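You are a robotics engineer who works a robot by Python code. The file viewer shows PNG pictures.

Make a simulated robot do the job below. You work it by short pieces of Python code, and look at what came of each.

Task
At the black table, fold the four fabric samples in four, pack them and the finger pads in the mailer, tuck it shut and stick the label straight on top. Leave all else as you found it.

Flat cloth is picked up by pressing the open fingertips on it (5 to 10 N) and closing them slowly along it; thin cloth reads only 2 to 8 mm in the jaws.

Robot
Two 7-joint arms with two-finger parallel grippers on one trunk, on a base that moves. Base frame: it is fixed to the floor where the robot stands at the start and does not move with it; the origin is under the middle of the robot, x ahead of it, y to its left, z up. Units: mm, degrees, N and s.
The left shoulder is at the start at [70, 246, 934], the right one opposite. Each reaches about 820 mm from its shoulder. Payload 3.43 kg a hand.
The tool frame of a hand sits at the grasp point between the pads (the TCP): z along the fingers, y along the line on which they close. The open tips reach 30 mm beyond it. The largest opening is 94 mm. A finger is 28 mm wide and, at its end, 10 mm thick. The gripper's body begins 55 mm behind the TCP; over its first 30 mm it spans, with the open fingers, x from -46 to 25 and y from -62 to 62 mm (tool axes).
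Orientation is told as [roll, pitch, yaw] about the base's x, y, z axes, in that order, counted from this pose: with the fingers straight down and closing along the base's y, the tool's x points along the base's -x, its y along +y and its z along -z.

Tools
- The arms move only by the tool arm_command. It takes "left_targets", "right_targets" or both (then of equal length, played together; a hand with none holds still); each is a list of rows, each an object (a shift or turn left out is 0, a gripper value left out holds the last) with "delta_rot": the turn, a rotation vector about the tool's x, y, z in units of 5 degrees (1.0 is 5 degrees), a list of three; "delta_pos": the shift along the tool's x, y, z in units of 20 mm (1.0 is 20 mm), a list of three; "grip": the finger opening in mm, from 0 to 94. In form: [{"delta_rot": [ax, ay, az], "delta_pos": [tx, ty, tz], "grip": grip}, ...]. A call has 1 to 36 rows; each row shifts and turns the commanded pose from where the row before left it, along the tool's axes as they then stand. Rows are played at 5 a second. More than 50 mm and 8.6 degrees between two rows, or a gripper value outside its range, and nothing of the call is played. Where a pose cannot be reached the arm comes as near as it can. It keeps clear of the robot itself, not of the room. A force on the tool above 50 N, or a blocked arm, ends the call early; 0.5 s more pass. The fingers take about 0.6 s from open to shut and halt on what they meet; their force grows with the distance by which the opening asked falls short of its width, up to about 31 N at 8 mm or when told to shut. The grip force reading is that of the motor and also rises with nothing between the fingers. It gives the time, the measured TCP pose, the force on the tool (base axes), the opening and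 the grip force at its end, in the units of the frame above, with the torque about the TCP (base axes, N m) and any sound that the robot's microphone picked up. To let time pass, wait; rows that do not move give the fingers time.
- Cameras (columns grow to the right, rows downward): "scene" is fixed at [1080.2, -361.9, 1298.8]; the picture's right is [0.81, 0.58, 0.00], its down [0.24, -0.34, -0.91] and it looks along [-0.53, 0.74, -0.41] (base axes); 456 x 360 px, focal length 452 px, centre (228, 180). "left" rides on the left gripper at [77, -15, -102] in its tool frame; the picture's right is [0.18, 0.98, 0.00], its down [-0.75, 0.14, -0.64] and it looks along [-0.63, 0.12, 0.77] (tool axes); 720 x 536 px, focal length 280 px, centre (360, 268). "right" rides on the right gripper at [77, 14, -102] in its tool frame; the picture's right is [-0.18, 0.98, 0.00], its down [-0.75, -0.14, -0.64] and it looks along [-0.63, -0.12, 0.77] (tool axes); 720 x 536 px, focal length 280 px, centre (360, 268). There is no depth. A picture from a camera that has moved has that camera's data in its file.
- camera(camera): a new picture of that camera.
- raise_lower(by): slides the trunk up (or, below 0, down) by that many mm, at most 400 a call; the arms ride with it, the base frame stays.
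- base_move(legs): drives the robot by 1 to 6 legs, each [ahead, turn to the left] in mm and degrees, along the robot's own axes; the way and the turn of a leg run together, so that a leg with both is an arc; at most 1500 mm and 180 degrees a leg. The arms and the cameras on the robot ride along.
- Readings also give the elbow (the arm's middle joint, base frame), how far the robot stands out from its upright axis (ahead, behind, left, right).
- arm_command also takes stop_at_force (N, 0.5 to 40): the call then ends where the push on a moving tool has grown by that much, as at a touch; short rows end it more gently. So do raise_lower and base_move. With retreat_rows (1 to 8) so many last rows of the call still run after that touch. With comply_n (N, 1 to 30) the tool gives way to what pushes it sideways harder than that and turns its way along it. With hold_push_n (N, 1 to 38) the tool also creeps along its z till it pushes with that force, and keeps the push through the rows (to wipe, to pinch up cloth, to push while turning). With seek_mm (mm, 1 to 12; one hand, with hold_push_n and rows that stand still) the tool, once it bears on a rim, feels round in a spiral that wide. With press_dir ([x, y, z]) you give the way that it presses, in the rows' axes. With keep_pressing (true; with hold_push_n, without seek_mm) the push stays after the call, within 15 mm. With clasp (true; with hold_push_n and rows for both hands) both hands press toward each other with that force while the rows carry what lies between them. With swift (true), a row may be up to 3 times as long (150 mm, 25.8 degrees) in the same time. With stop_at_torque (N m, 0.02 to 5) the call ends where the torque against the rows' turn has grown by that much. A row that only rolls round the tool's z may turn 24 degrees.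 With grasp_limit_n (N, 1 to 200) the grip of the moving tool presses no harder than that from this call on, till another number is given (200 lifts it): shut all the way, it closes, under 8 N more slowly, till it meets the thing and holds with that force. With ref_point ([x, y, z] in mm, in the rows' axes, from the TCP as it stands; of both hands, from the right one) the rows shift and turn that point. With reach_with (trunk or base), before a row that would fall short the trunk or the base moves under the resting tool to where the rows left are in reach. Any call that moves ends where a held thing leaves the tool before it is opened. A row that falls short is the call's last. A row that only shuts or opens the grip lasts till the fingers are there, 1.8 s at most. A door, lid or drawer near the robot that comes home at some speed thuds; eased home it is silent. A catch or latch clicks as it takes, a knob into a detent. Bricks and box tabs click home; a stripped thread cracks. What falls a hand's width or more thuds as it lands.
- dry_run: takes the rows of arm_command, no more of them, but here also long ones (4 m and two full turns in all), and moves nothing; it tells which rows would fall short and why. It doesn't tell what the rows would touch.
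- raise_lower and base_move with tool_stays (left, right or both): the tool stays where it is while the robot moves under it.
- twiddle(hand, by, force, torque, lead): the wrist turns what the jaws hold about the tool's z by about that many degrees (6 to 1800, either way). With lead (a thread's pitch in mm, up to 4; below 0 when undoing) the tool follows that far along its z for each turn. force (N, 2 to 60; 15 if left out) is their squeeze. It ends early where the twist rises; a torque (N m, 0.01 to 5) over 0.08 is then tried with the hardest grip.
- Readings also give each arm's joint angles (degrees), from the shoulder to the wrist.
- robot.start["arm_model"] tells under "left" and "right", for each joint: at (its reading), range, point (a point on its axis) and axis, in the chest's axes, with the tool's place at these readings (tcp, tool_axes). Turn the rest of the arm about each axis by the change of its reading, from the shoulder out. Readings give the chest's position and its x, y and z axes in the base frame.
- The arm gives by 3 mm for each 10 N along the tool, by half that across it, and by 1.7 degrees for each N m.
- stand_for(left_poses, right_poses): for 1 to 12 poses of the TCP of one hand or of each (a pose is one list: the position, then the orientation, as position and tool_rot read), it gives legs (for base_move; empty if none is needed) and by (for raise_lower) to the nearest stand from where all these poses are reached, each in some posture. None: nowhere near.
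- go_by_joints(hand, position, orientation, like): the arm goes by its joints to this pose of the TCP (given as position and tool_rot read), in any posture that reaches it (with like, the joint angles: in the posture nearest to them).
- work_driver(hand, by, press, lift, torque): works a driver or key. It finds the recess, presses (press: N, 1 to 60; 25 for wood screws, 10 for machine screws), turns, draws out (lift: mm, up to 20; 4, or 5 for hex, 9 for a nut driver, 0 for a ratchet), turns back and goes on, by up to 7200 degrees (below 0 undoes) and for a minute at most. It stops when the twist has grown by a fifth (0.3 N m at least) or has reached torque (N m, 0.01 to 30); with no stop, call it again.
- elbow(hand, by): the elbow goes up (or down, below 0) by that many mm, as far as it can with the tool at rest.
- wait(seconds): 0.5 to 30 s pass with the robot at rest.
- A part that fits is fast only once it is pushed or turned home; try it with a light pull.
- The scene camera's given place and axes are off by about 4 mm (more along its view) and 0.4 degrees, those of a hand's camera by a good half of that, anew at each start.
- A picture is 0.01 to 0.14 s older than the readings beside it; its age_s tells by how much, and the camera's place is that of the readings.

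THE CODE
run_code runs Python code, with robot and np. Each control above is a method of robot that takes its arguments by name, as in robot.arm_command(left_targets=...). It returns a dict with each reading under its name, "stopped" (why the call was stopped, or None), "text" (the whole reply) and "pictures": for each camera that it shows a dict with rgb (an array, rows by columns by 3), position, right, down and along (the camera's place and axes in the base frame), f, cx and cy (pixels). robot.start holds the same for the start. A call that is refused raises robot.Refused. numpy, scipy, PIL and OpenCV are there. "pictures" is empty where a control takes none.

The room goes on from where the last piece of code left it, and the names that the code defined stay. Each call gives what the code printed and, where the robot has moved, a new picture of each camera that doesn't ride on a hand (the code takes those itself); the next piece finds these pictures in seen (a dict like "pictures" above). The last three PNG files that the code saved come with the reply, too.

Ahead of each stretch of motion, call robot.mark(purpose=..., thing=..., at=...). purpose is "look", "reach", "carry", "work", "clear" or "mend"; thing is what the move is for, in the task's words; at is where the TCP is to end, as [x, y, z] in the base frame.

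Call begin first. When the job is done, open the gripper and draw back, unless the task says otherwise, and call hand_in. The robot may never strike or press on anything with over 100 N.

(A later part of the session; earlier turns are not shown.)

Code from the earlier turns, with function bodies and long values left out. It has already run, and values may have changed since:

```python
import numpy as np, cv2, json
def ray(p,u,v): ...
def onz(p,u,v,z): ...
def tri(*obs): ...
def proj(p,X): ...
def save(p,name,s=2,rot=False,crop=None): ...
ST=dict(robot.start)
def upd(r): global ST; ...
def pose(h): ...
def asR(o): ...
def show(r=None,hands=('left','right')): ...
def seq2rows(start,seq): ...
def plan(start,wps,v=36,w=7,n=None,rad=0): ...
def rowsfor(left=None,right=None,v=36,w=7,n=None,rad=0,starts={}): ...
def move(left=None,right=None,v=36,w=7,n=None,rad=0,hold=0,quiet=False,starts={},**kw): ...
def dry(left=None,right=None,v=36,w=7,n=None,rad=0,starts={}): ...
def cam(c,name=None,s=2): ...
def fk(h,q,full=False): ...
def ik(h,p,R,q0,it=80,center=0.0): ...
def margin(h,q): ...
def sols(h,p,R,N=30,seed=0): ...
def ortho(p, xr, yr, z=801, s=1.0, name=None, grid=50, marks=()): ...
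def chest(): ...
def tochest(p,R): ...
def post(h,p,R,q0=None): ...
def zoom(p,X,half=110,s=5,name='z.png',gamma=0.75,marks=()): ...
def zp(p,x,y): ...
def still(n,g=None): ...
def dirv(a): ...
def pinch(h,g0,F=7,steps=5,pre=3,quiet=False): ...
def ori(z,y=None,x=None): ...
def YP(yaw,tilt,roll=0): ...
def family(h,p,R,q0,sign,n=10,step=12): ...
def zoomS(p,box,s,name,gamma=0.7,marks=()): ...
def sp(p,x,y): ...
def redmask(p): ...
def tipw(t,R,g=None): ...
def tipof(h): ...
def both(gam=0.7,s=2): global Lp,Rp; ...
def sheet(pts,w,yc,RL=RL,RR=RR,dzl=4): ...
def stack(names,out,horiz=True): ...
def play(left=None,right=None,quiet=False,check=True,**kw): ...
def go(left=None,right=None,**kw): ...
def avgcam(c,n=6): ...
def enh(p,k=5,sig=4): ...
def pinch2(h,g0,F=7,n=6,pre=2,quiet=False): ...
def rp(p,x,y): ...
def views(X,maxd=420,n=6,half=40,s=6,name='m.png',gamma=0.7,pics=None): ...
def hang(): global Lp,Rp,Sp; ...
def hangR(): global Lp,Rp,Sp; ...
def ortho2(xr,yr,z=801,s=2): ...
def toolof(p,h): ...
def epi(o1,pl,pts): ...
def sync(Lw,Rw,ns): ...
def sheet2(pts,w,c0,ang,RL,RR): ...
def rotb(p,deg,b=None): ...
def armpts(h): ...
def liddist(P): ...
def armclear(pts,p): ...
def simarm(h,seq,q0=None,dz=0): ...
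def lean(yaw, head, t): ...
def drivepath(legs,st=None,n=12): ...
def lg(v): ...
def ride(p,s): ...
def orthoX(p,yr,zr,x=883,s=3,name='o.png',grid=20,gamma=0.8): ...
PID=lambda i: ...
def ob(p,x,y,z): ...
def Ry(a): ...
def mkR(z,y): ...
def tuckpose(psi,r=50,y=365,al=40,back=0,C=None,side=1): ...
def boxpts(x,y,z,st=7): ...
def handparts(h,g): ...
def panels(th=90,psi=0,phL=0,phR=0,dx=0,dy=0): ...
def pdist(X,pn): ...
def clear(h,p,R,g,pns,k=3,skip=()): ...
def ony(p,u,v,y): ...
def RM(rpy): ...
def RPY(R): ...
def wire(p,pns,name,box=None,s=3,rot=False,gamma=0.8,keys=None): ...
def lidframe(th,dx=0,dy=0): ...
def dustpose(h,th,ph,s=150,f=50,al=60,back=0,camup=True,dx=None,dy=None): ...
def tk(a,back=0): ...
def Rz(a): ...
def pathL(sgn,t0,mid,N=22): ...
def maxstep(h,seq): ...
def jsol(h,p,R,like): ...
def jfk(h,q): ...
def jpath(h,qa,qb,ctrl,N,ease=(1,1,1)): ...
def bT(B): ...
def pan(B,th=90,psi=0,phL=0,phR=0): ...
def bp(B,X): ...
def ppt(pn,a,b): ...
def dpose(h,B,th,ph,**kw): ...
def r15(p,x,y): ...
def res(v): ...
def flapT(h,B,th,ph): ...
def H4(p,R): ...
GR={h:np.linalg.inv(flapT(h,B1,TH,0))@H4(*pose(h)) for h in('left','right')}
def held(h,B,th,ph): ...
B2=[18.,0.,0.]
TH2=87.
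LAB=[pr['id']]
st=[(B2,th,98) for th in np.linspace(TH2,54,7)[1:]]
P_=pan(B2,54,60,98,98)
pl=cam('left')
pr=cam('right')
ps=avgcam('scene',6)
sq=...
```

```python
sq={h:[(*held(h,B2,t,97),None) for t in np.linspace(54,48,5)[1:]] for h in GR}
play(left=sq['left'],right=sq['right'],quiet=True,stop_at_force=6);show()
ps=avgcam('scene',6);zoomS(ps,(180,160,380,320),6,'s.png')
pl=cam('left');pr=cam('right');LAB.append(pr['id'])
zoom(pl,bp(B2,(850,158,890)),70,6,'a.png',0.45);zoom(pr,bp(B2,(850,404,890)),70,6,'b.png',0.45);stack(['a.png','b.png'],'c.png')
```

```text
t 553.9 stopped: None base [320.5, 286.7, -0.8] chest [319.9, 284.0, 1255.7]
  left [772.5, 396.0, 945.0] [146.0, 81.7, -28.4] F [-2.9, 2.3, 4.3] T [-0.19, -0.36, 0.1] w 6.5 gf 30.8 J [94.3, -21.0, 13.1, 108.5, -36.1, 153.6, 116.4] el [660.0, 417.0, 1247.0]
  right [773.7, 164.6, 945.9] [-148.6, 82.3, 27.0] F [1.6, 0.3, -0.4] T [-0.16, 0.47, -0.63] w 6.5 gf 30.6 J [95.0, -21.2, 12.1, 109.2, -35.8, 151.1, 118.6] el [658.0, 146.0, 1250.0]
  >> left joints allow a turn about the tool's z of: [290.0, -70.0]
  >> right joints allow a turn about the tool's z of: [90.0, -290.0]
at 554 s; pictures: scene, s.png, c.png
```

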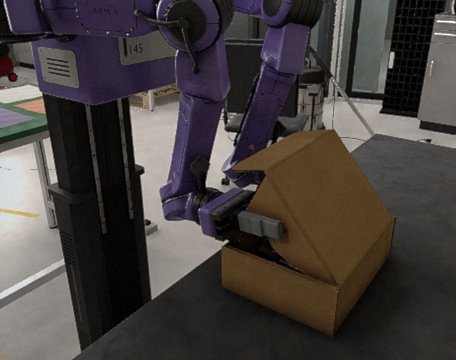

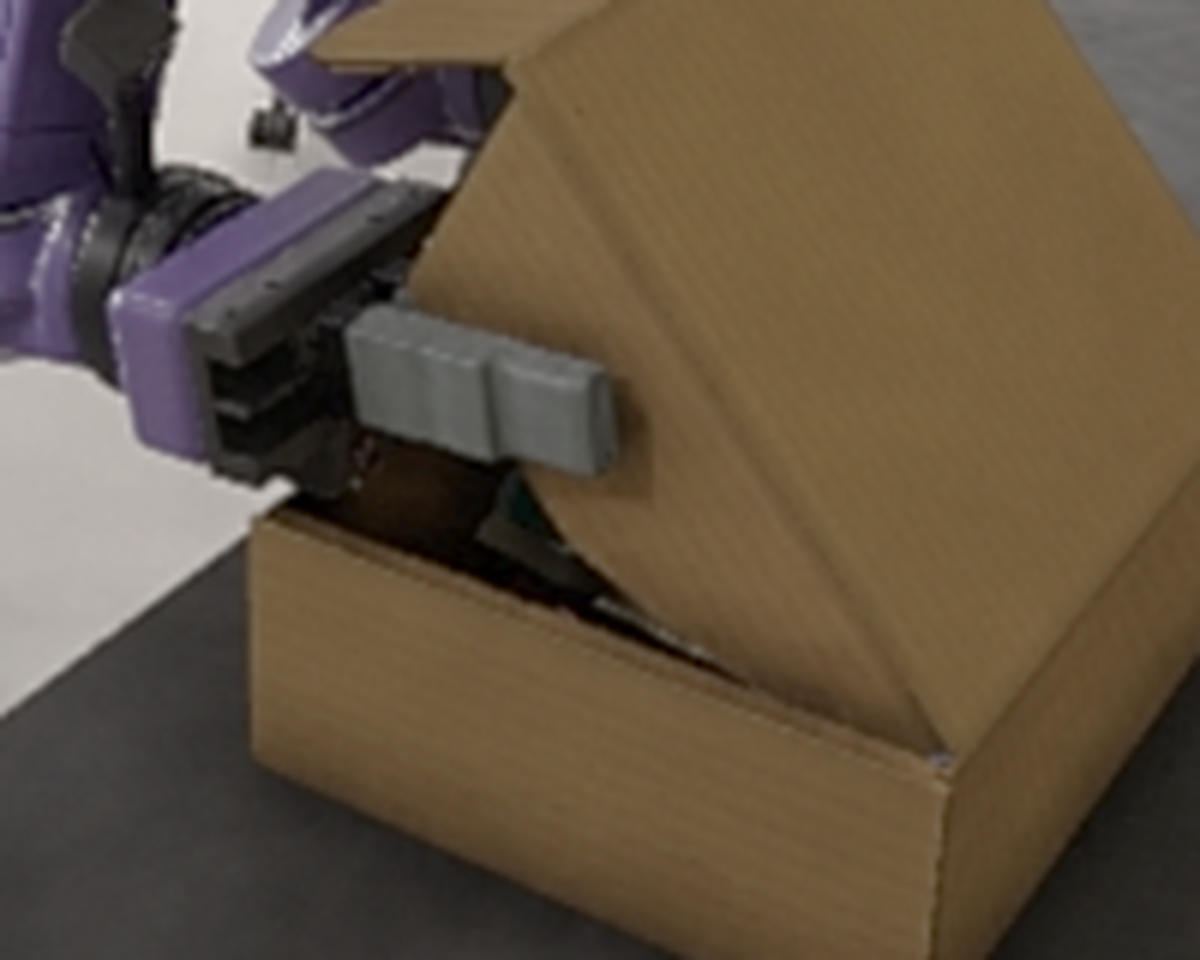

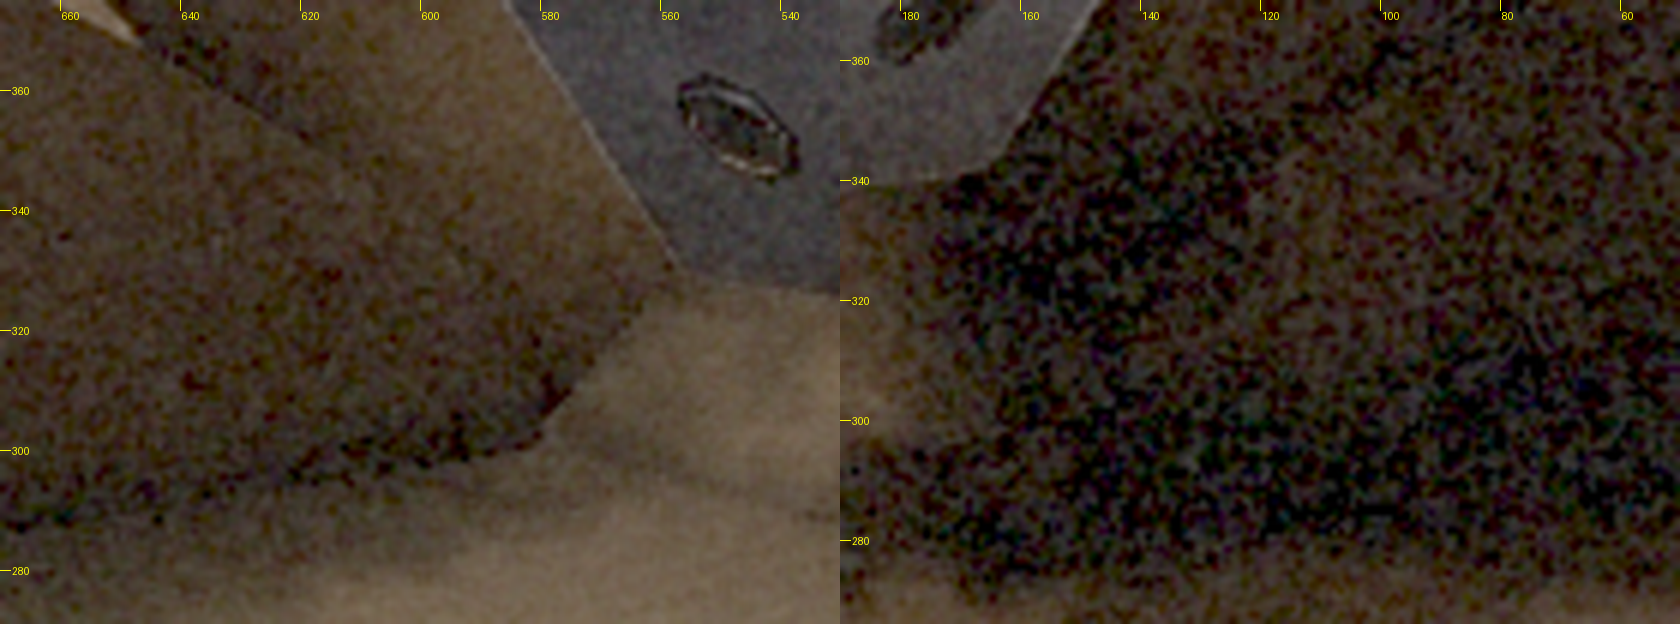

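```python
def FW(tilt,yaw=0): # fingers pointing forward and 'tilt' degrees below level, camera on the upper/far side
    return YP(180+yaw,tilt-90)
print(np.round(FW(0),2),np.round(FW(90),2))
def lidpt(B,th,s,y=281.25,off=1.5):
    o,u,v,_,_=pan(B,th)['lid'];n=np.cross(u,v);n=n if n[2]>0 else -n
    return o+s*u+y*v+off*n
def lidpress(B,th,s=75,gap=0,tilt=90):
    R=FW(tilt,B[2]);c=lidpt(B,th,s,off=1.5+gap)
    return c-R@[-14,0,30],R
p0,Rl=pose('left')
tgt=lidpress(B2,48,75,12);print(tgt[0])
wps=[(p0+[-25,3,6],Rl,28),(p0+[-82,4,16],FW(0,-4),28),((685,470,990),FW(18,-12),28),((740,520,1050),FW(50,-20),50),((845,450,1060),FW(78,-8),70),((868,320,1030),FW(90),70),(*tgt,70)]
seq=plan(pose('left'),wps,v=34,w=7.5,rad=18);print(len(seq),maxstep('left',seq))
P48=pan(B2,48,60,90,97)
for (p,R,g),(q,e,pts,_,_) in list(zip(seq,simarm('left',seq))):
    print(np.round(p),np.round(q),round(e,3),np.round(pts[3]),np.round(pts[5]),clear('left',p,R,g,P48,2))
print(robot.dry_run(left_targets=seq2rows(pose('left'),seq))['text'])
```

```text
[[ 0. -0.  1.]
 [-0. -1. -0.]
 [ 1.  0. -0.]] [[ 1. -0.  0.]
 [-0. -1.  0.]
 [ 0.  0. -1.]]
[872.8 281.2 980.8]
20 (np.float64(32.92620131118712), np.float64(7.2631326421736375))
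[741. 399. 952.] [ 95. -23.  13. 114. -42. 164. 110.] 0.023 [ 656.  408. 1252.] [555. 386. 932.] [(7.4, 'f-', 'dL'), (12.7, 'body', 'front')]
[708. 400. 958.] [ 98. -23.  12. 123. -44. 164. 111.] 0.091 [ 656.  408. 1263.] [529. 412. 952.] [(7.6, 'f-', 'dL'), (17.0, 'f+', 'dL')]
[690. 412. 966.] [101. -23.  12. 131. -50. 164. 110.] 0.034 [ 656.  408. 1276.] [505. 432. 977.] [(14.4, 'f+', 'dL'), (20.5, 'f-', 'dL')]
[688. 438. 977.] [105. -14.  11. 139. -55. 154. 113.] 0.001 [ 669.  453. 1300.] [ 502.  465. 1009.] [(18.9, 'f+', 'dL'), (30.9, 'f+', 'tuck')]
[686. 463. 987.] [111.  -1.   7. 144. -57. 136. 119.] 0.037 [ 673.  520. 1332.] [ 514.  497. 1037.] [(37.5, 'f+', 'dL'), (38.8, 'f+', 'tuck')]
[ 694.  478. 1000.] [122.   8.   3. 144. -50. 112. 129.] 0.175 [ 650.  567. 1384.] [ 557.  520. 1065.] [(36.5, 'f+', 'tuck'), (42.6, 'f+', 'dL')]
[ 706.  489. 1013.] [136.  12.  -1. 144. -41.  87. 139.] 0.267 [ 611.  589. 1438.] [ 596.  538. 1107.] [(42.2, 'f+', 'tuck'), (47.7, 'f+', 'dL')]
[ 718.  500. 1026.] [148.  13.  -4. 144. -35.  64. 149.] 0.277 [ 568.  596. 1478.] [ 620.  552. 1149.] [(53.2, 'f+', 'tuck'), (55.1, 'f+', 'dL')]
[ 730.  511. 1040.] [156.  14.  -6. 144. -32.  43. 158.] 0.189 [ 533.  600. 1500.] [ 632.  561. 1182.] [(64.1, 'f+', 'dL'), (64.2, 'f+', 'lid')]
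[ 746.  515. 1050.] [160.  14.  -4. 144. -28.  24. 166.] 0.017 [ 517.  599. 1510.] [ 637.  555. 1199.] [(56.2, 'f+', 'lid'), (57.0, 'f+', 'dL')]
[ 770.  500. 1053.] [159.   9.   1. 137. -17.  10. 172.] 0.001 [ 524.  573. 1511.] [ 674.  530. 1214.] [(42.5, 'f+', 'lid'), (44.3, 'f+', 'dL')]
[ 795.  483. 1055.] [156.   4.   5. 128.  -1.  -4. 172.] 0.001 [ 537.  543. 1508.] [ 717.  504. 1227.] [(29.4, 'f+', 'lid'), (30.1, 'f+', 'dL')]
[ 820.  466. 1058.] [153.  -5.   6. 118.  15. -18. 172.] 0.001 [ 550.  501. 1498.] [ 761.  479. 1238.] [(29.6, 'f+', 'dL'), (29.6, 'f+', 'lid')]
[ 842.  447. 1058.] [149. -17.   2. 107.  35. -35. 172.] 0.001 [ 561.  443. 1477.] [ 803.  453. 1244.] [(40.0, 'f+', 'dL'), (40.0, 'f+', 'lid')]
[ 851.  418. 1053.] [146. -23.  -1. 101.  46. -43. 172.] 0.046 [ 566.  415. 1459.] [ 824.  433. 1244.] [(42.5, 'f+', 'lid'), (47.7, 'f+', 'dL')]
[ 856.  386. 1045.] [142. -23.  -2.  96.  50. -49. 172.] 0.152 [ 577.  416. 1449.] [ 844.  427. 1246.] [(42.1, 'f+', 'lid'), (49.4, 'f-', 'dL')]
[ 862.  355. 1038.] [139. -23.  -4.  90.  53. -55. 172.] 0.262 [ 589.  417. 1438.] [ 865.  422. 1247.] [(41.7, 'f+', 'lid'), (43.8, 'f-', 'lid')]
[ 867.  324. 1029.] [135. -23.  -6.  84.  55. -59. 172.] 0.374 [ 601.  417. 1424.] [ 884.  420. 1243.] [(39.7, 'f+', 'lid'), (39.9, 'f-', 'lid')]
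[ 870.  302. 1007.] [131. -23.  -6.  80.  55. -58. 172.] 0.421 [ 613.  418. 1408.] [ 894.  416. 1223.] [(27.4, 'f+', 'lid'), (27.4, 'f-', 'lid')]
[873. 281. 981.] [126. -23.  -8.  77.  55. -56. 172.] 0.467 [ 626.  418. 1388.] [ 902.  415. 1197.] [(12.0, 'f+', 'lid'), (12.0, 'f-', 'lid')]
left hand would fall short: row 2, 7, 8, 9, 10, 11, 12, 13, 14 (row 2: joint 2, 6 at its end (1 is at the shoulder); short by 35.0 mm and 7.0 degrees; another posture of the arm reaches the last pose; with reach_with the robot looks for a place from which the rows are in reach)
at 554 s; pictures: scene
```

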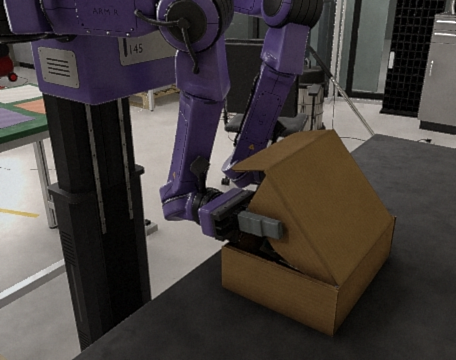

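```python
import copy
class Shift:
    def __init__(s,d): s.d=np.array(d,float)
    def __enter__(s): s.c=list(ST['chest position']);ST['chest position']=list(np.array(s.c)+s.d)
    def __exit__(s,*a): ST['chest position']=s.c
qL=np.array(ST['left_joint angles'])
with Shift([-85,0,0]):
    c,A=chest()
    for tilt in(90,80):
        tg=lidpress(B2,48,75,12,tilt);print(tilt,tg[0],clear('left',*lidpress(B2,48,75,0,tilt),70,P48,2,skip=[('f','lid')]))
        for q in sols('left',A.T@(tg[0]-c),A.T@tg[1],40): print('   ',np.round(q),round(margin('left',q)),np.round(jfk('left',q)[2][3]))
```

```text
90 [872.8 281.2 980.8] [(33.1, 'body', 'lid'), (51.3, 'body', 'tuck')]
    [ 83. -11.  82.  22.  64.  98.   4.] 12 [ 582.  442. 1219.]
    [  85.  -12.   76.   22.  -50.  -96. -117.] 11 [ 582.  441. 1223.]
    [ 77. -12. 110.  22.  31. 105.   0.] 11 [ 579.  441. 1204.]
    [  90.  -14.   51.   22.  -26.  -90. -121.] 9 [ 581.  435. 1235.]
    [ 90. -14.  49.  23. 102.  90.   5.] 9 [ 582.  436. 1236.]
80 [867.4 281.2 982.7] [(17.9, 'body', 'lid'), (34.1, 'body', 'tuck')]
    [85.  3. 83. 51. 57. 88. 25.] 26 [ 596.  511. 1224.]
    [  86.    2.   80.   51.  -69.  -87. -104.] 25 [ 596.  510. 1230.]
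    [95. -1. 61. 51. 83. 76. 29.] 22 [ 596.  497. 1266.]
    [  98.   -3.   55.   51.  -48.  -73. -111.] 20 [ 594.  490. 1277.]
    [101.  -6.  46.  51. 104.  68.  28.] 17 [ 591.  478. 1292.]
at 554 s; pictures: none, as the robot has not moved
```

```python
def leftwps(tg): return [((692,468,968),FW(0,-8),40),((770,505,995),FW(22,-16),50),((850,480,1035),FW(52,-14),70),((868,385,1045),FW(73,-5),70),((868,295,1015),FW(80),70),(*tg,70)]
tg=lidpress(B2,48,75,12,80)
stL=(p0+[-85,1,10],Rl)
seq=plan(stL,leftwps(tg),v=38,w=7.5,rad=25);print(len(seq))
with Shift([-85,1,0]):
    q0,e=jsol('left',*stL,qL);print(q0,e)
    for (p,R,g),(q,e,pts,_,_) in list(zip(seq,simarm('left',seq,q0))):
        print(np.round(p),np.round(q),round(e,3),np.round(pts[3]),np.round(pts[5]),clear('left',p,R,g,P48,2))
    print('right',jsol('right',*pose('right'),ST['right_joint angles']))
for d in(0,30,60,85): print(d,clear('left',p0+[-d,3,10],Rl,34,P48,3))
print(robot.dry_run(left_targets=seq2rows(pose('left'),[(p0+[0,3,10],Rl,34)]))['text'])
```

```text
16
[ 96.3 -20.9  14.  110.4 -35.9 153.7 116.3] 0.0006167691765585292
[690. 430. 961.] [100. -16.   9. 118. -42. 149. 121.] 0.0 [ 584.  442. 1273.] [500. 432. 948.] [(10.7, 'f+', 'dL'), (40.9, 'f+', 'tuck')]
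[694. 460. 967.] [103. -12.   3. 122. -49. 142. 126.] 0.0 [ 588.  466. 1291.] [506. 483. 966.] [(23.1, 'f+', 'dL'), (45.1, 'f+', 'tuck')]
[713. 478. 975.] [109.  -2.   3. 125. -50. 124. 133.] 0.0 [ 589.  517. 1324.] [526. 511. 994.] [(31.6, 'f+', 'dL'), (46.9, 'f+', 'tuck')]
[737. 489. 984.] [117.   4.   1. 126. -46. 103. 142.] 0.0 [ 578.  550. 1360.] [ 556.  530. 1026.] [(39.8, 'f+', 'dL'), (47.7, 'body', 'tuck')]
[761. 500. 992.] [124.   7.  -0. 124. -43.  83. 152.] 0.0 [ 563.  566. 1390.] [ 589.  547. 1056.] [(48.9, 'f+', 'dL'), (52.1, 'body', 'tuck')]
[ 783.  501. 1001.] [129.   8.  -0. 122. -38.  64. 160.] 0.0 [ 548.  567. 1415.] [ 620.  547. 1087.] [(39.8, 'f+', 'dL'), (40.0, 'f+', 'lid')]
[ 803.  495. 1011.] [134.   6.   2. 119. -31.  47. 167.] 0.0 [ 536.  560. 1433.] [ 651.  536. 1118.] [(35.6, 'f+', 'dL'), (35.6, 'f+', 'lid')]
[ 822.  489. 1021.] [136.   6.   4. 114. -24.  29. 172.] 0.0 [ 528.  559. 1442.] [ 685.  525. 1147.] [(33.3, 'f+', 'dL'), (33.3, 'f+', 'lid')]
[ 841.  482. 1031.] [136.   7.   6. 107. -14.  11. 172.] 0.001 [ 527.  558. 1445.] [ 720.  512. 1174.] [(34.3, 'body', 'lid'), (36.5, 'body', 'dL')]
[ 853.  462. 1037.] [136.   0.   7. 100.   1.  -3. 172.] 0.001 [ 529.  527. 1444.] [ 749.  485. 1194.] [(25.0, 'body', 'lid'), (27.3, 'body', 'tuck')]
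[ 859.  432. 1040.] [135. -11.   4.  92.  21. -18. 172.] 0.001 [ 528.  472. 1436.] [ 773.  447. 1209.] [(37.0, 'body', 'lid'), (37.0, 'body', 'tuck')]
[ 865.  401. 1043.] [132. -23.  -7.  83.  45. -36. 172.] 0.048 [ 525.  419. 1413.] [ 802.  425. 1224.] [(50.5, 'f+', 'lid'), (52.3, 'body', 'lid')]
[ 868.  368. 1039.] [127. -23. -13.  76.  52. -47. 172.] 0.215 [ 537.  422. 1397.] [ 829.  441. 1231.] [(49.5, 'f+', 'lid'), (53.7, 'f-', 'dL')]
[ 868.  333. 1028.] [124. -23. -16.  71.  55. -52. 172.] 0.353 [ 547.  423. 1381.] [ 843.  445. 1225.] [(42.1, 'f+', 'lid'), (44.3, 'f-', 'lid')]
[ 868.  300. 1012.] [119. -23. -20.  66.  58. -56. 172.] 0.487 [ 556.  425. 1362.] [ 856.  449. 1212.] [(32.0, 'f+', 'lid'), (32.1, 'f-', 'lid')]
[867. 281. 983.] [114. -23. -22.  63.  58. -54. 172.] 0.558 [ 565.  425. 1341.] [ 859.  451. 1181.] [(12.0, 'f+', 'lid'), (12.0, 'f-', 'lid')]
right (array([ 93.4,  -6.9,  17.8,  97.2, -37.3, 130.1, 120.3]), 7.1323333881131635e-06)
0 [(7.3, 'f-', 'dL'), (10.0, 'body', 'front'), (10.1, 'cam', 'tuck')]
30 [(10.1, 'f-', 'dL'), (13.7, 'body', 'front'), (15.8, 'body', 'wL')]
60 [(12.8, 'f-', 'dL'), (16.4, 'f+', 'dL'), (31.9, 'body', 'front')]
85 [(20.8, 'f-', 'dL'), (21.4, 'f+', 'dL'), (44.9, 'f+', 'tuck')]
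every row is in reach
at 554 s; pictures: scene
```

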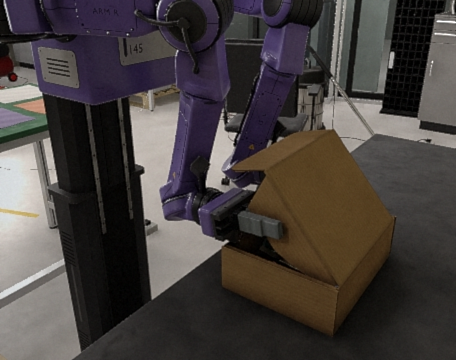

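```python
with Shift([-85,1,0]):
    qb,e=jsol('left',*lidpress(B2,48,75,12,80),[88,2,75,51,65,85,26]);print(qb,e)
    for ctrl in ([(660,560,960),(900,520,1130)],):
        seq=[(p,R,60) for p,R,_ in jpath('left',q0,qb,ctrl,20)]
        rr=seq2rows(stL,seq);print(max(np.linalg.norm(x['delta_pos'])*20 for x in rr),max(np.linalg.norm(x['delta_rot'])*5 for x in rr))
        for (p,R,g),(q,e,pts,_,_) in list(zip(seq,simarm('left',seq,q0))):
            print(np.round(p),np.round(R[:,2],1),np.round(q),round(e,3),np.round(pts[3]),np.round(pts[5]),clear('left',p,R,g,P48,1))
    for t in np.linspace(0,1,9):
        p,R,pts=jfk('left',q0+(qb-q0)*t);print(round(t,2),np.round(p),np.round(R[:,2],1),clear('left',p,R,36,P48,1))
```

```text
[87.9  1.7 75.7 50.6 65.2 84.4 26.5] 0.00019063144428138363
39.71177727182397 9.782860974764908
[685. 420. 957.] [1.  0.2 0.1] [ 98. -17.  15. 114. -31. 151. 111.] 0.0 [ 581.  434. 1266.] [499. 387. 944.] [(13.0, 'f+', 'dL')]
[687. 440. 961.] [1.  0.3 0. ] [100. -14.  17. 116. -27. 147. 106.] 0.0 [ 586.  451. 1275.] [503. 392. 955.] [(4.7, 'f+', 'dL')]
[691. 457. 967.] [ 0.9  0.3 -0. ] [102. -10.  18. 117. -22. 144. 101.] 0.0 [ 590.  468. 1285.] [512. 393. 967.] [(16.6, 'f+', 'dL')]
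[699. 470. 974.] [ 0.9  0.4 -0. ] [103.  -7.  20. 117. -18. 141.  96.] 0.0 [ 592.  484. 1295.] [526. 393. 979.] [(23.0, 'f+', 'dL')]
[709. 481. 982.] [ 0.9  0.5 -0. ] [105.  -3.  22. 116. -13. 138.  91.] 0.0 [ 592.  500. 1305.] [543. 389. 992.] [(29.5, 'f+', 'dL')]
[720. 489. 991.] [ 0.8  0.6 -0.1] [107.  -0.  25. 115.  -9. 135.  87.] 0.0 [ 592.  516. 1314.] [ 563.  384. 1006.] [(20.3, 'body', 'tuck')]
[ 734.  494. 1000.] [ 0.8  0.6 -0.1] [108.   3.  27. 113.  -4. 132.  82.] 0.0 [ 591.  530. 1321.] [ 585.  378. 1022.] [(4.5, 'body', 'tuck')]
[ 748.  495. 1009.] [ 0.7  0.7 -0.2] [109.   6.  31. 111.   0. 129.  77.] 0.0 [ 589.  544. 1326.] [ 609.  370. 1040.] [(-1.3, 'body', 'tuck')]
[ 764.  494. 1018.] [ 0.7  0.7 -0.2] [110.   9.  34. 108.   5. 126.  72.] 0.0 [ 587.  556. 1330.] [ 633.  362. 1059.] [(-0.9, 'body', 'tuck')]
[ 779.  490. 1026.] [ 0.6  0.7 -0.3] [110.  11.  38. 104.   9. 123.  67.] 0.0 [ 586.  565. 1331.] [ 658.  354. 1080.] [(-1.1, 'body', 'dL')]
[ 795.  482. 1033.] [ 0.6  0.7 -0.4] [109.  13.  42. 100.  14. 120.  63.] 0.0 [ 585.  573. 1329.] [ 683.  346. 1102.] [(-1.4, 'body', 'lid')]
[ 810.  472. 1038.] [ 0.5  0.7 -0.4] [108.  14.  47.  96.  19. 116.  58.] 0.0 [ 586.  578. 1325.] [ 706.  338. 1124.] [(-1.3, 'body', 'lid')]
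[ 825.  459. 1041.] [ 0.5  0.7 -0.5] [106.  15.  52.  91.  23. 113.  54.] 0.0 [ 587.  580. 1319.] [ 728.  331. 1144.] [(-1.2, 'body', 'lid')]
[ 838.  442. 1043.] [ 0.5  0.6 -0.6] [104.  15.  56.  86.  28. 110.  50.] 0.0 [ 588.  580. 1311.] [ 749.  325. 1163.] [(10.1, 'body', 'lid')]
[ 849.  423. 1041.] [ 0.4  0.5 -0.7] [102.  15.  61.  81.  33. 106.  45.] 0.0 [ 591.  576. 1301.] [ 768.  319. 1178.] [(22.7, 'body', 'lid')]
[ 859.  401. 1037.] [ 0.4  0.5 -0.8] [ 99.  14.  66.  76.  38. 103.  41.] 0.0 [ 593.  570. 1290.] [ 785.  314. 1189.] [(32.3, 'body', 'lid')]
[ 866.  375. 1029.] [ 0.3  0.4 -0.9] [ 96.  12.  70.  70.  42. 100.  37.] 0.0 [ 596.  561. 1276.] [ 801.  308. 1195.] [(38.3, 'body', 'lid')]
[ 870.  347. 1018.] [ 0.3  0.2 -0.9] [92. 10. 75. 64. 47. 96. 33.] 0.0 [ 597.  549. 1260.] [ 814.  301. 1194.] [(36.9, 'f+', 'lid')]
[ 870.  316. 1003.] [ 0.2  0.1 -1. ] [88.  7. 79. 58. 51. 92. 29.] 0.0 [ 598.  532. 1242.] [ 826.  292. 1186.] [(26.9, 'f+', 'lid')]
[868. 281. 983.] [ 0.2 -0.  -1. ] [84.  2. 83. 51. 56. 89. 25.] 0.0 [ 595.  511. 1222.] [ 835.  281. 1170.] [(12.1, 'f+', 'lid')]
0.0 [687. 397. 955.] [1.  0.1 0.1] [(20.3, 'f-', 'dL')]
0.12 [708. 377. 950.] [1.  0.3 0.1] [(1.4, 'f-', 'dL')]
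0.25 [729. 361. 947.] [ 0.9  0.4 -0. ] [(2.5, 'f-', 'dL')]
0.38 [750. 348. 943.] [ 0.8  0.6 -0.2] [(-1.3, 'cam', 'tuck')]
0.5 [769. 336. 940.] [ 0.7  0.6 -0.4] [(-1.5, 'cam', 'tuck')]
0.62 [788. 323. 940.] [ 0.5  0.6 -0.6] [(-1.4, 'body', 'tuck')]
0.75 [808. 308. 944.] [ 0.4  0.5 -0.8] [(-1.5, 'body', 'tuck')]
0.88 [834. 292. 958.] [ 0.2  0.3 -0.9] [(-1.5, 'body', 'lid')]
1.0 [867. 281. 983.] [ 0.2 -0.  -1. ] [(12.0, 'f+', 'lid')]
at 554 s; pictures: none, as the robot has not moved
```

```python
def lidpress0(B,th,s=75,gap=0,tilt=10,y=281.25):
    R=YP(B[2],tilt);c=lidpt(B,th,s,y,off=1.5+gap)
    return c-R@[14,0,30],R
def rep(h,seq,q0,P,st=None,every=2):
    rr=seq2rows(st or pose(h),seq);print('steps',round(max(np.linalg.norm(x['delta_pos'])*20 for x in rr)),round(max(np.linalg.norm(x['delta_rot'])*5 for x in rr),1),len(seq))
    S=simarm(h,seq,q0);cl=[clear(h,p,R,g or 6,P,1)[0] for p,R,g in seq];print('min',min(cl),'maxerr',round(max(s[1] for s in S),3))
    for i in list(range(len(seq)))[::-every][::-1]:
        q,e,pts,p,R=S[i];print('  ',np.round(p),np.round(R[:,2],1),np.round(q),round(e,3),np.round(pts[3]),cl[i])
with Shift([-85,1,0]):
    seq=[(p,R,60) for p,R,_ in jpath('left',q0,qb,[(660,620,960),(890,560,1280)],22)];rep('left',seq,q0,P48,stL)
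    qc,e=jsol('left',*lidpress0(B2,48,75,12),[88,2,75,51,-62,-85,90]);print(qc,e)
    seq=[(p,R,60) for p,R,_ in jpath('left',q0,qc,[(670,580,960),(900,520,1150)],28)];rep('left',seq,q0,P48,stL)
```

```text
steps 52 9.8 22
min (10.5, 'f+', 'dL') maxerr 0.0
   [686. 451. 963.] [1.  0.3 0. ] [100. -13.  15. 117. -28. 148. 107.] 0.0 [ 587.  454. 1278.] (14.3, 'f+', 'dL')
   [695. 491. 983.] [ 0.9  0.4 -0. ] [105.  -6.  18. 120. -19. 142.  98.] 0.0 [ 591.  489. 1304.] (43.2, 'body', 'tuck')
   [ 712.  518. 1010.] [ 0.8  0.5 -0. ] [111.   1.  21. 121. -11. 137.  89.] 0.0 [ 587.  523. 1333.] (27.7, 'body', 'tuck')
   [ 735.  531. 1041.] [ 0.8  0.7 -0.1] [116.   8.  25. 119.  -3. 131.  80.] 0.0 [ 578.  555. 1358.] (22.5, 'body', 'tuck')
   [ 762.  532. 1070.] [ 0.7  0.7 -0.2] [119.  14.  31. 115.   6. 125.  72.] 0.0 [ 568.  583. 1373.] (21.7, 'body', 'tuck')
   [ 790.  520. 1093.] [ 0.6  0.7 -0.3] [120.  19.  39. 109.  14. 120.  64.] 0.0 [ 561.  603. 1377.] (31.1, 'body', 'tuck')
   [ 816.  495. 1107.] [ 0.6  0.7 -0.5] [118.  21.  48. 102.  23. 114.  56.] 0.0 [ 562.  613. 1370.] (37.4, 'body', 'lid')
   [ 840.  459. 1107.] [ 0.5  0.6 -0.6] [114.  21.  57.  93.  33. 107.  48.] 0.0 [ 569.  611. 1353.] (58.4, 'body', 'lid')
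   [ 858.  411. 1089.] [ 0.4  0.4 -0.8] [107.  19.  65.  83.  42. 101.  41.] 0.0 [ 582.  596. 1326.] (66.3, 'body', 'lid')
   [ 868.  352. 1049.] [ 0.3  0.2 -0.9] [98. 13. 73. 70. 51. 94. 33.] 0.0 [ 594.  566. 1285.] (56.5, 'f+', 'lid')
   [868. 281. 983.] [ 0.2 -0.  -1. ] [86.  2. 80. 51. 60. 87. 26.] 0.0 [ 596.  510. 1229.] (12.1, 'f+', 'lid')
[ 87.9   1.7  75.7  50.6 -65.9 -84.4  75.3] 4.974548685374251e-05
steps 30 10.8 28
min (12.1, 'f+', 'lid') maxerr 0.384
   [687. 433. 959.] [ 1.  -0.  -0.1] [103. -11.  12. 122. -38. 137. 113.] 0.0 [ 588.  466. 1292.] (13.9, 'f+', 'dL')
   [694. 461. 967.] [ 1.  -0.1 -0.2] [110.  -3.   8. 129. -38. 120. 114.] 0.0 [ 587.  506. 1329.] (15.3, 'f+', 'dL')
   [705. 482. 978.] [ 0.9 -0.1 -0.3] [118.   1.   5. 132. -38. 104. 116.] 0.0 [ 577.  533. 1364.] (30.5, 'f+', 'dL')
   [721. 496. 992.] [ 0.9 -0.2 -0.3] [124.   4.   1. 132. -40.  93. 121.] 0.0 [ 564.  549. 1391.] (43.1, 'f+', 'dL')
   [ 740.  503. 1006.] [ 0.9 -0.3 -0.3] [128.   6.  -3. 130. -46.  85. 126.] 0.0 [ 553.  560. 1408.] (49.0, 'f+', 'dL')
   [ 761.  503. 1021.] [ 0.9 -0.4 -0.3] [130.   6.  -6. 126. -54.  79. 130.] 0.0 [ 547.  562. 1418.] (48.9, 'f+', 'dL')
   [ 783.  497. 1033.] [ 0.8 -0.5 -0.4] [131.   4.  -8. 121. -62.  74. 131.] 0.0 [ 543.  553. 1425.] (44.9, 'f+', 'dL')
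   [ 805.  485. 1044.] [ 0.7 -0.5 -0.4] [133.  -0. -10. 115. -71.  68. 132.] 0.0 [ 540.  534. 1430.] (39.7, 'f+', 'dL')
   [ 825.  466. 1050.] [ 0.6 -0.6 -0.5] [133.  -6. -11. 108. -81.  62. 134.] 0.0 [ 538.  505. 1431.] (35.7, 'f+', 'dL')
   [ 843.  441. 1051.] [ 0.5 -0.6 -0.7] [133. -13. -13. 100. -91.  56. 137.] 0.0 [ 535.  469. 1426.] (32.7, 'f+', 'dL')
   [ 857.  409. 1046.] [ 0.4 -0.5 -0.8] [ 131.  -22.  -14.   92. -104.   52.  143.] 0.0 [ 531.  428. 1411.] (30.9, 'f+', 'dL')
   [ 867.  372. 1034.] [ 0.3 -0.3 -0.9] [ 129.  -23.   -9.   82. -128.   43.  157.] 0.001 [ 534.  420. 1400.] (32.4, 'f+', 'lid')
   [ 871.  330. 1013.] [ 0.3 -0.2 -1. ] [ 123.  -23.   -4.   70. -157.   44.  172.] 0.072 [ 546.  418. 1376.] (28.5, 'f+', 'lid')
   [868. 281. 983.] [ 0.2  0.  -1. ] [ 113.  -23.  -14.   56. -164.   56.  172.] 0.384 [ 566.  422. 1333.] (12.1, 'f+', 'lid')
at 554 s; pictures: none, as the robot has not moved
```

```python
robot.mark(purpose='clear',thing='mailer dust flap (left)',at=[687,400,955])
play(left=[(p0+[0,1.5,0],Rl,14),(p0+[0,3,3],Rl,26),(p0+[0,3,10],Rl,34)],quiet=True);show()
pl=cam('left');pr=avgcam('right',8)
wire(pl,pan(B2,48,60,90,97),'l.png',None,1.5,True,keys=['dL','wL'])
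wire(pr,pan(B2,48,60,90,97),'r.png',(0,150,360,480),4,True,0.5,keys=['dL'])
```

```text
t 555.1 stopped: None base [320.5, 286.7, -0.8] chest [320.2, 284.3, 1255.7]
  left [772.6, 398.7, 953.7] [148.7, 81.9, -25.7] F [-1.3, 0.0, 0.0] T [-0.17, 0.09, 0.08] w 33.7 gf 0.1 J [96.2, -20.9, 13.5, 110.4, -35.9, 153.9, 116.2] el [661.0, 418.0, 1256.0]
  right [773.9, 165.5, 946.3] [-147.7, 82.5, 28.1] F [0.0, 3.3, 0.1] T [-0.2, 0.06, -0.51] w 6.5 gf 31.2 J [95.3, -21.1, 12.2, 109.5, -36.0, 150.7, 118.7] el [658.0, 145.0, 1251.0]
  >> left joints allow a turn about the tool's z of: [290.0, -70.0]
at 555 s; pictures: scene, l.png, r.png
```

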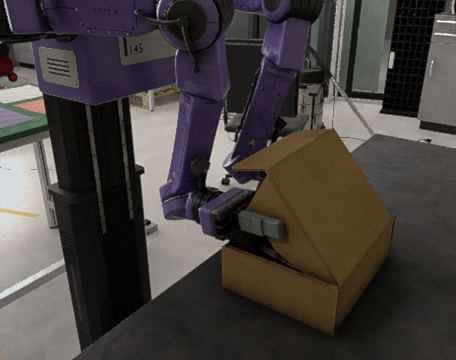

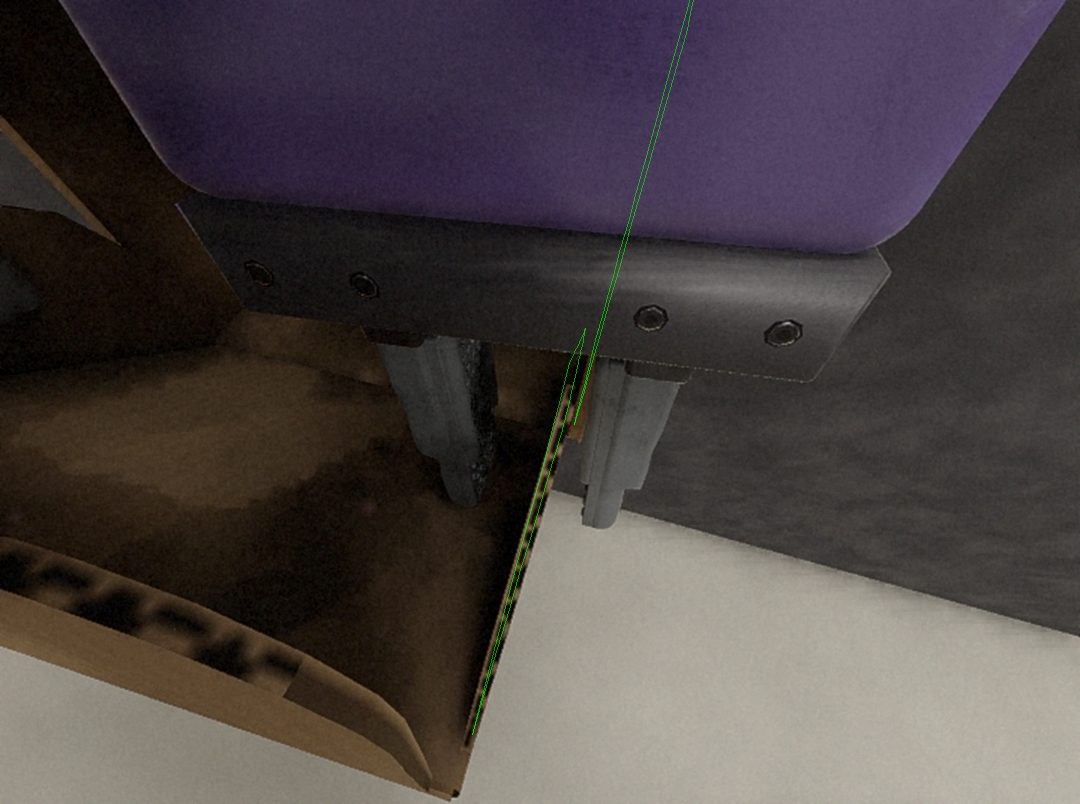

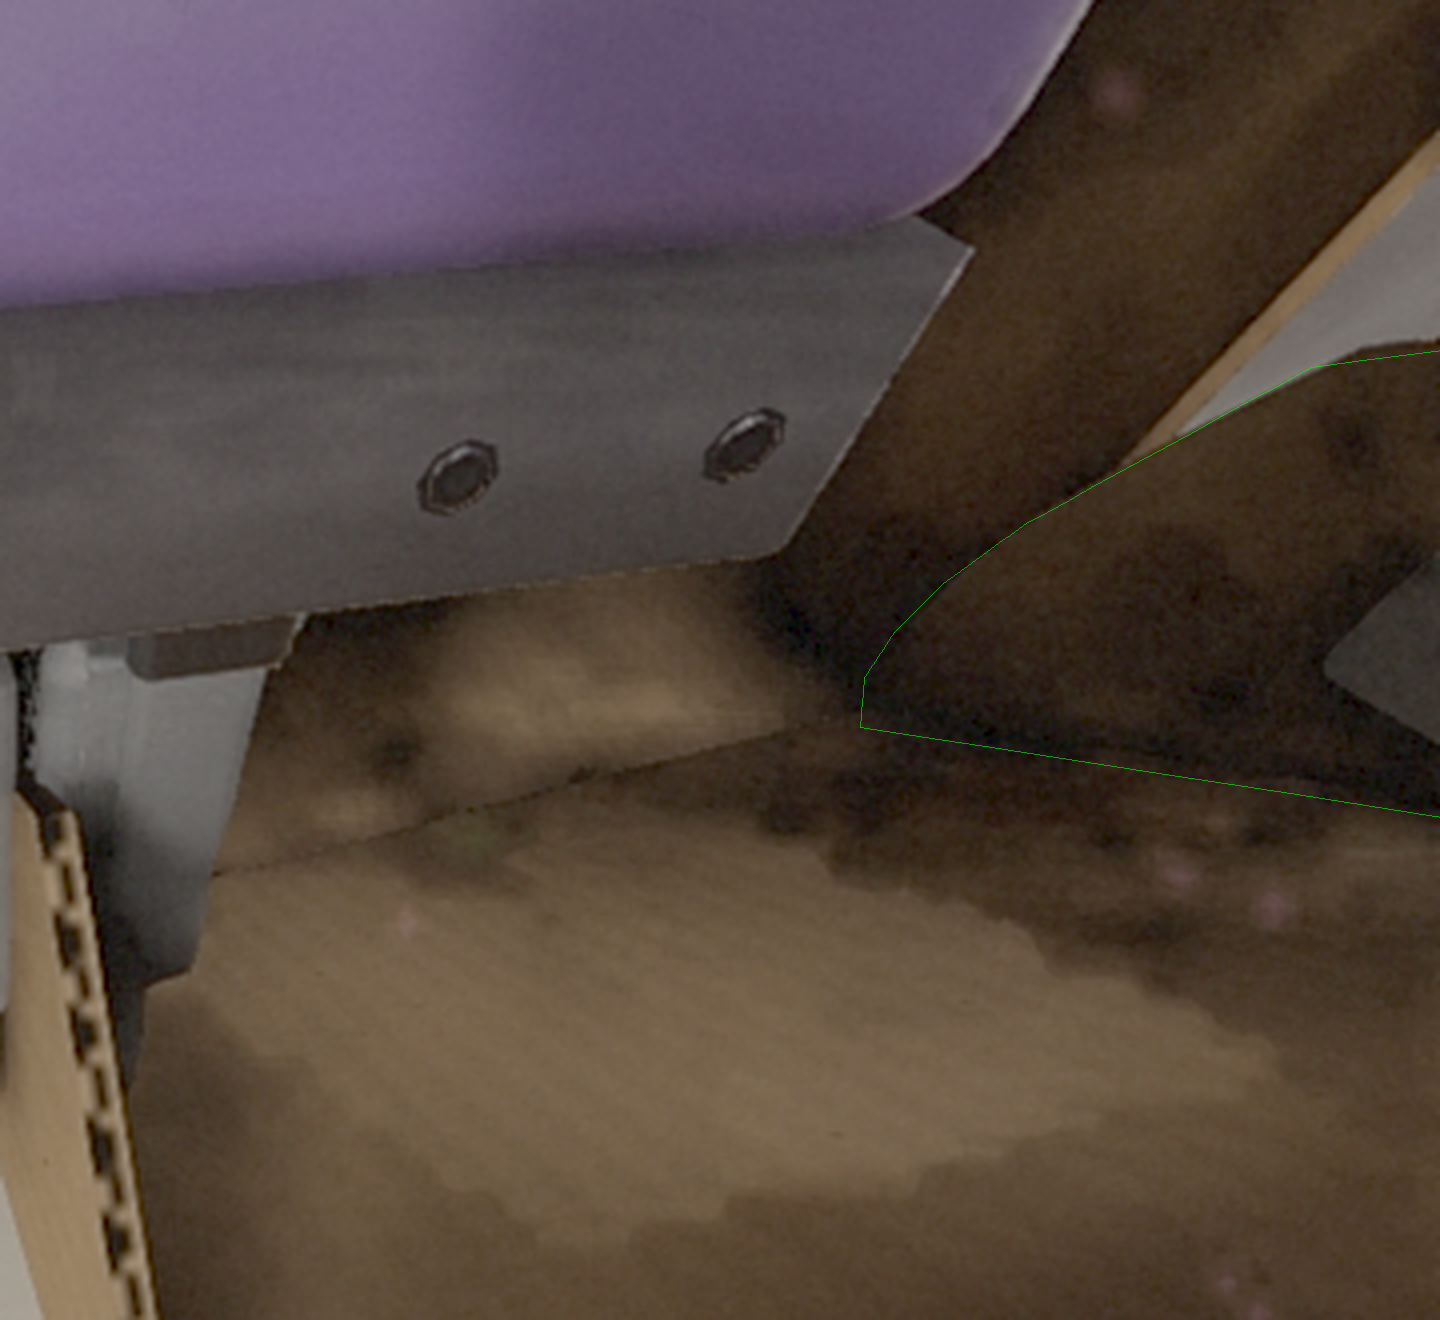

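```python
r=upd(robot.base_move(legs=[[-85,0]],tool_stays='right'));show()
pl=cam('left');pr=cam('right');ps=avgcam('scene',4)
wire(pl,pan(B2,48,60,90,97),'l.png',None,1.5,True)
wire(ps,pan(B2,48,60,90,97),'s.png',(170,90,426,350),4,keys=['lid','front','back','dR','tuck'])
```

```text
t 557.4 stopped: None base [234.1, 288.3, -0.6] chest [233.8, 285.3, 1255.7]
  left [686.2, 399.6, 954.0] [148.9, 81.8, -25.5] F [-0.6, -0.3, 0.3] T [-0.17, 0.12, 0.14] w 33.7 gf 0.1 J [96.2, -21.0, 13.5, 110.4, -35.9, 153.9, 116.2] el [575.0, 418.0, 1256.0]
  right [771.8, 165.5, 946.4] [-147.7, 82.6, 28.3] F [-1.7, 3.0, -0.1] T [-0.2, 0.21, -0.37] w 6.5 gf 31.0 J [94.0, -7.6, 17.2, 97.7, -36.3, 129.6, 121.4] el [589.0, 83.0, 1247.0]
at 558 s; pictures: scene, l.png, s.png
```

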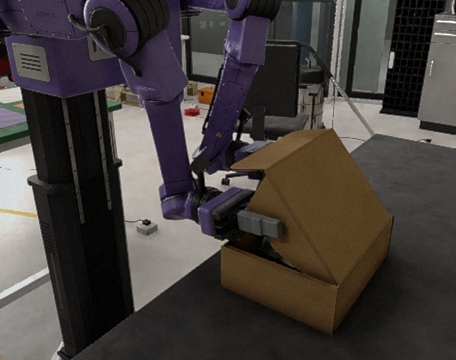

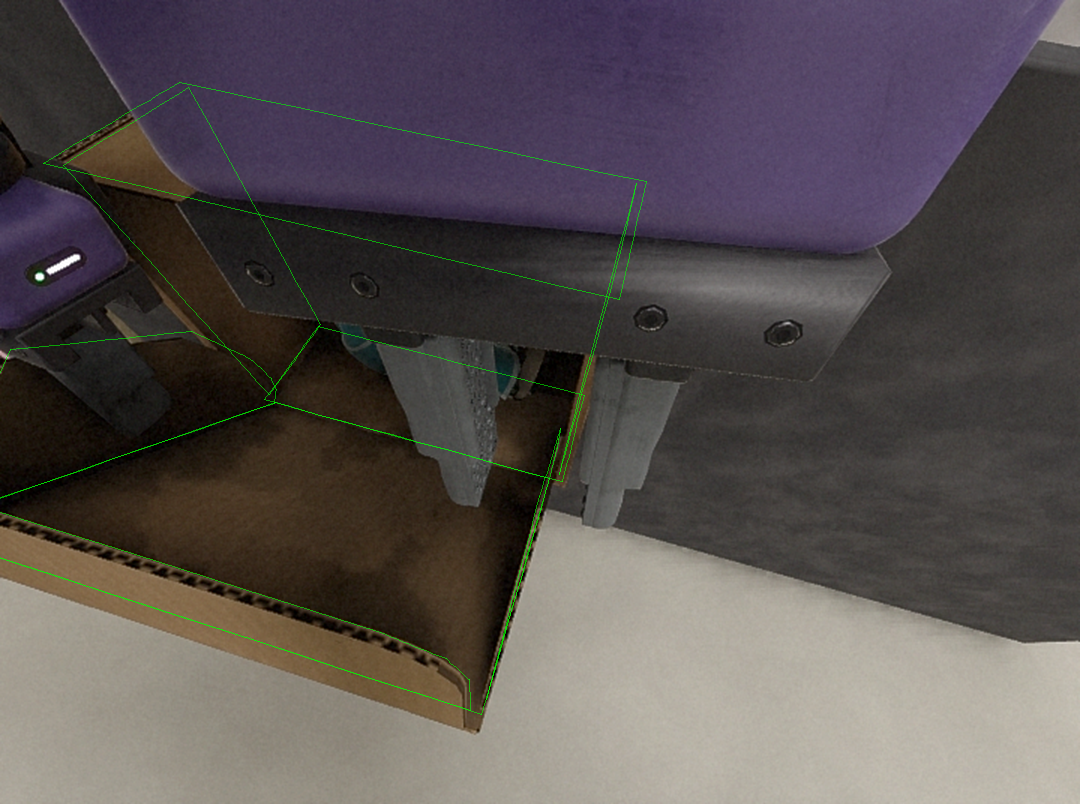

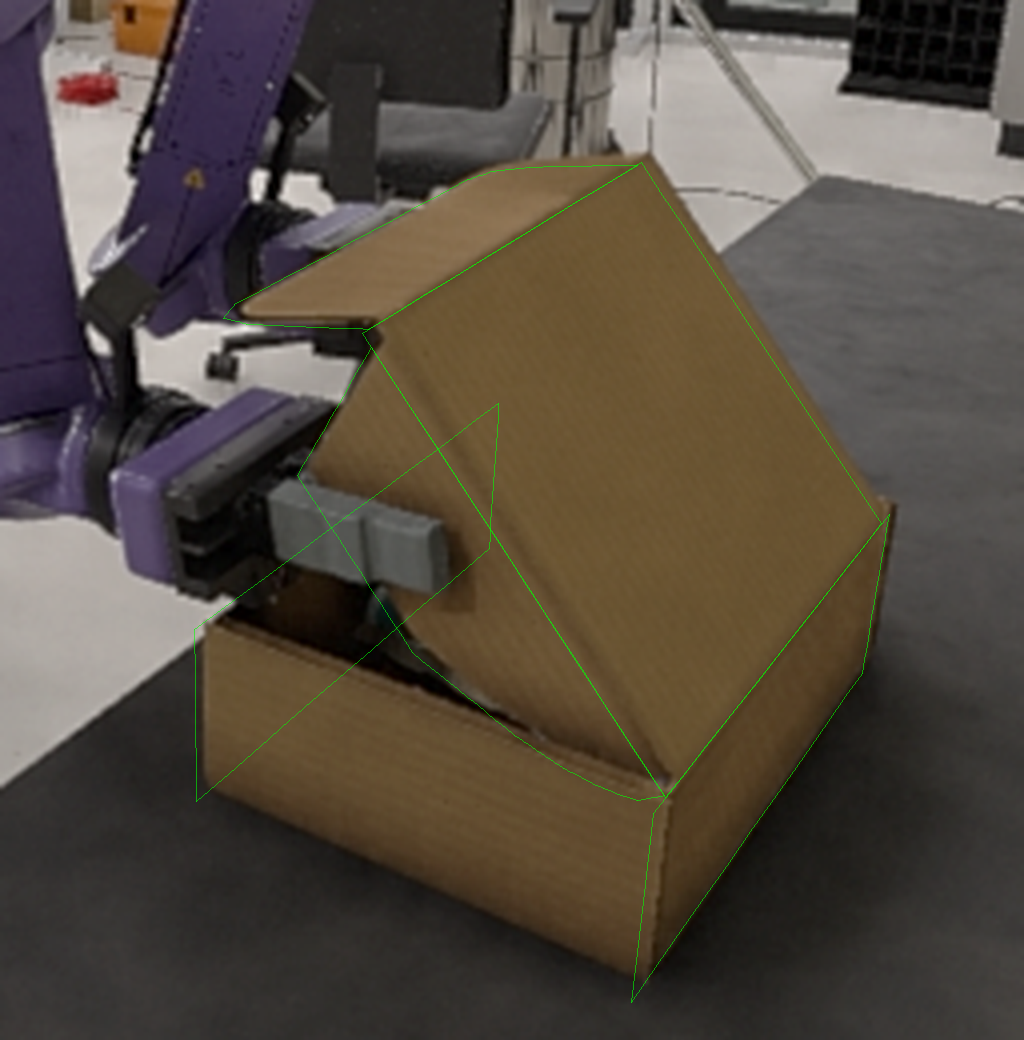

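```python
B2=[16.5,0.,0.];P48=pan(B2,48,60,90,97)
q0=np.array(ST['left_joint angles'])
qb,e=jsol('left',*lidpress(B2,48,75,14,80),[88,2,75,51,65,85,26])
seq=[(p,R,34 if i<5 else 66) for i,(p,R,_) in enumerate(jpath('left',q0,qb,[(660,620,960),(890,560,1280)],27))]
rep('left',seq,q0,P48,None,4)
print(robot.dry_run(left_targets=seq2rows(pose('left'),seq))['text'])
robot.mark(purpose='reach',thing='mailer lid',at=list(np.round(lidpress(B2,48,75,0,80)[0])))
play(left=seq,quiet=True);show()
pl=cam('left');wire(pl,P48,'l.png',None,1.5,True,keys=['lid','back'])
ps=avgcam('scene',4);zoomS(ps,(170,90,426,350),4,'s.png')
```

```text
steps 43 8.1 27
min (10.9, 'f+', 'dL') maxerr 0.0
   [686. 463. 967.] [1.  0.3 0. ] [101. -12.  15. 118. -26. 147. 105.] 0.0 [ 587.  461. 1282.] (35.2, 'f+', 'dL')
   [ 709.  516. 1006.] [ 0.8  0.5 -0. ] [110.  -0.  20. 120. -12. 138.  90.] 0.0 [ 587.  517. 1328.] (30.9, 'body', 'tuck')
   [ 747.  534. 1055.] [ 0.7  0.7 -0.1] [118.  10.  28. 117.   1. 129.  76.] 0.0 [ 573.  568. 1366.] (20.8, 'body', 'tuck')
   [ 793.  518. 1095.] [ 0.6  0.7 -0.3] [120.  19.  40. 108.  15. 119.  62.] 0.0 [ 560.  603. 1377.] (30.9, 'body', 'tuck')
   [ 834.  470. 1109.] [ 0.5  0.6 -0.6] [115.  21.  55.  95.  30. 109.  50.] 0.0 [ 566.  612. 1358.] (54.6, 'body', 'lid')
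   [ 863.  391. 1078.] [ 0.4  0.3 -0.9] [104.  17.  68.  78.  45.  98.  37.] 0.0 [ 586.  586. 1313.] (66.2, 'body', 'lid')
   [867. 281. 984.] [ 0.2 -0.  -1. ] [86.  2. 80. 50. 60. 87. 25.] 0.0 [ 595.  509. 1229.] (14.0, 'f+', 'lid')
every row is in reach
t 563.7 stopped: None base [234.3, 288.3, -0.6] chest [234.0, 285.2, 1255.7]
  left [867.3, 280.9, 983.9] [-0.2, 9.9, -179.8] F [0.0, 0.3, 0.4] T [-0.06, 0.01, 0.0] w 65.6 gf 0.2 J [85.9, 1.7, 79.9, 49.9, 60.1, 87.2, 25.4] el [595.0, 508.0, 1229.9]
  right [771.8, 165.5, 946.6] [-148.4, 82.7, 27.5] F [-1.6, 2.4, 1.4] T [-0.17, -0.16, -0.37] w 6.5 gf 31.2 J [94.0, -7.6, 17.3, 97.9, -36.2, 129.6, 121.3] el [590.0, 83.0, 1248.0]
  >> left joints allow a turn about the tool's z of: [200.0, -150.0]
at 564 s; pictures: scene, l.png, s.png
```

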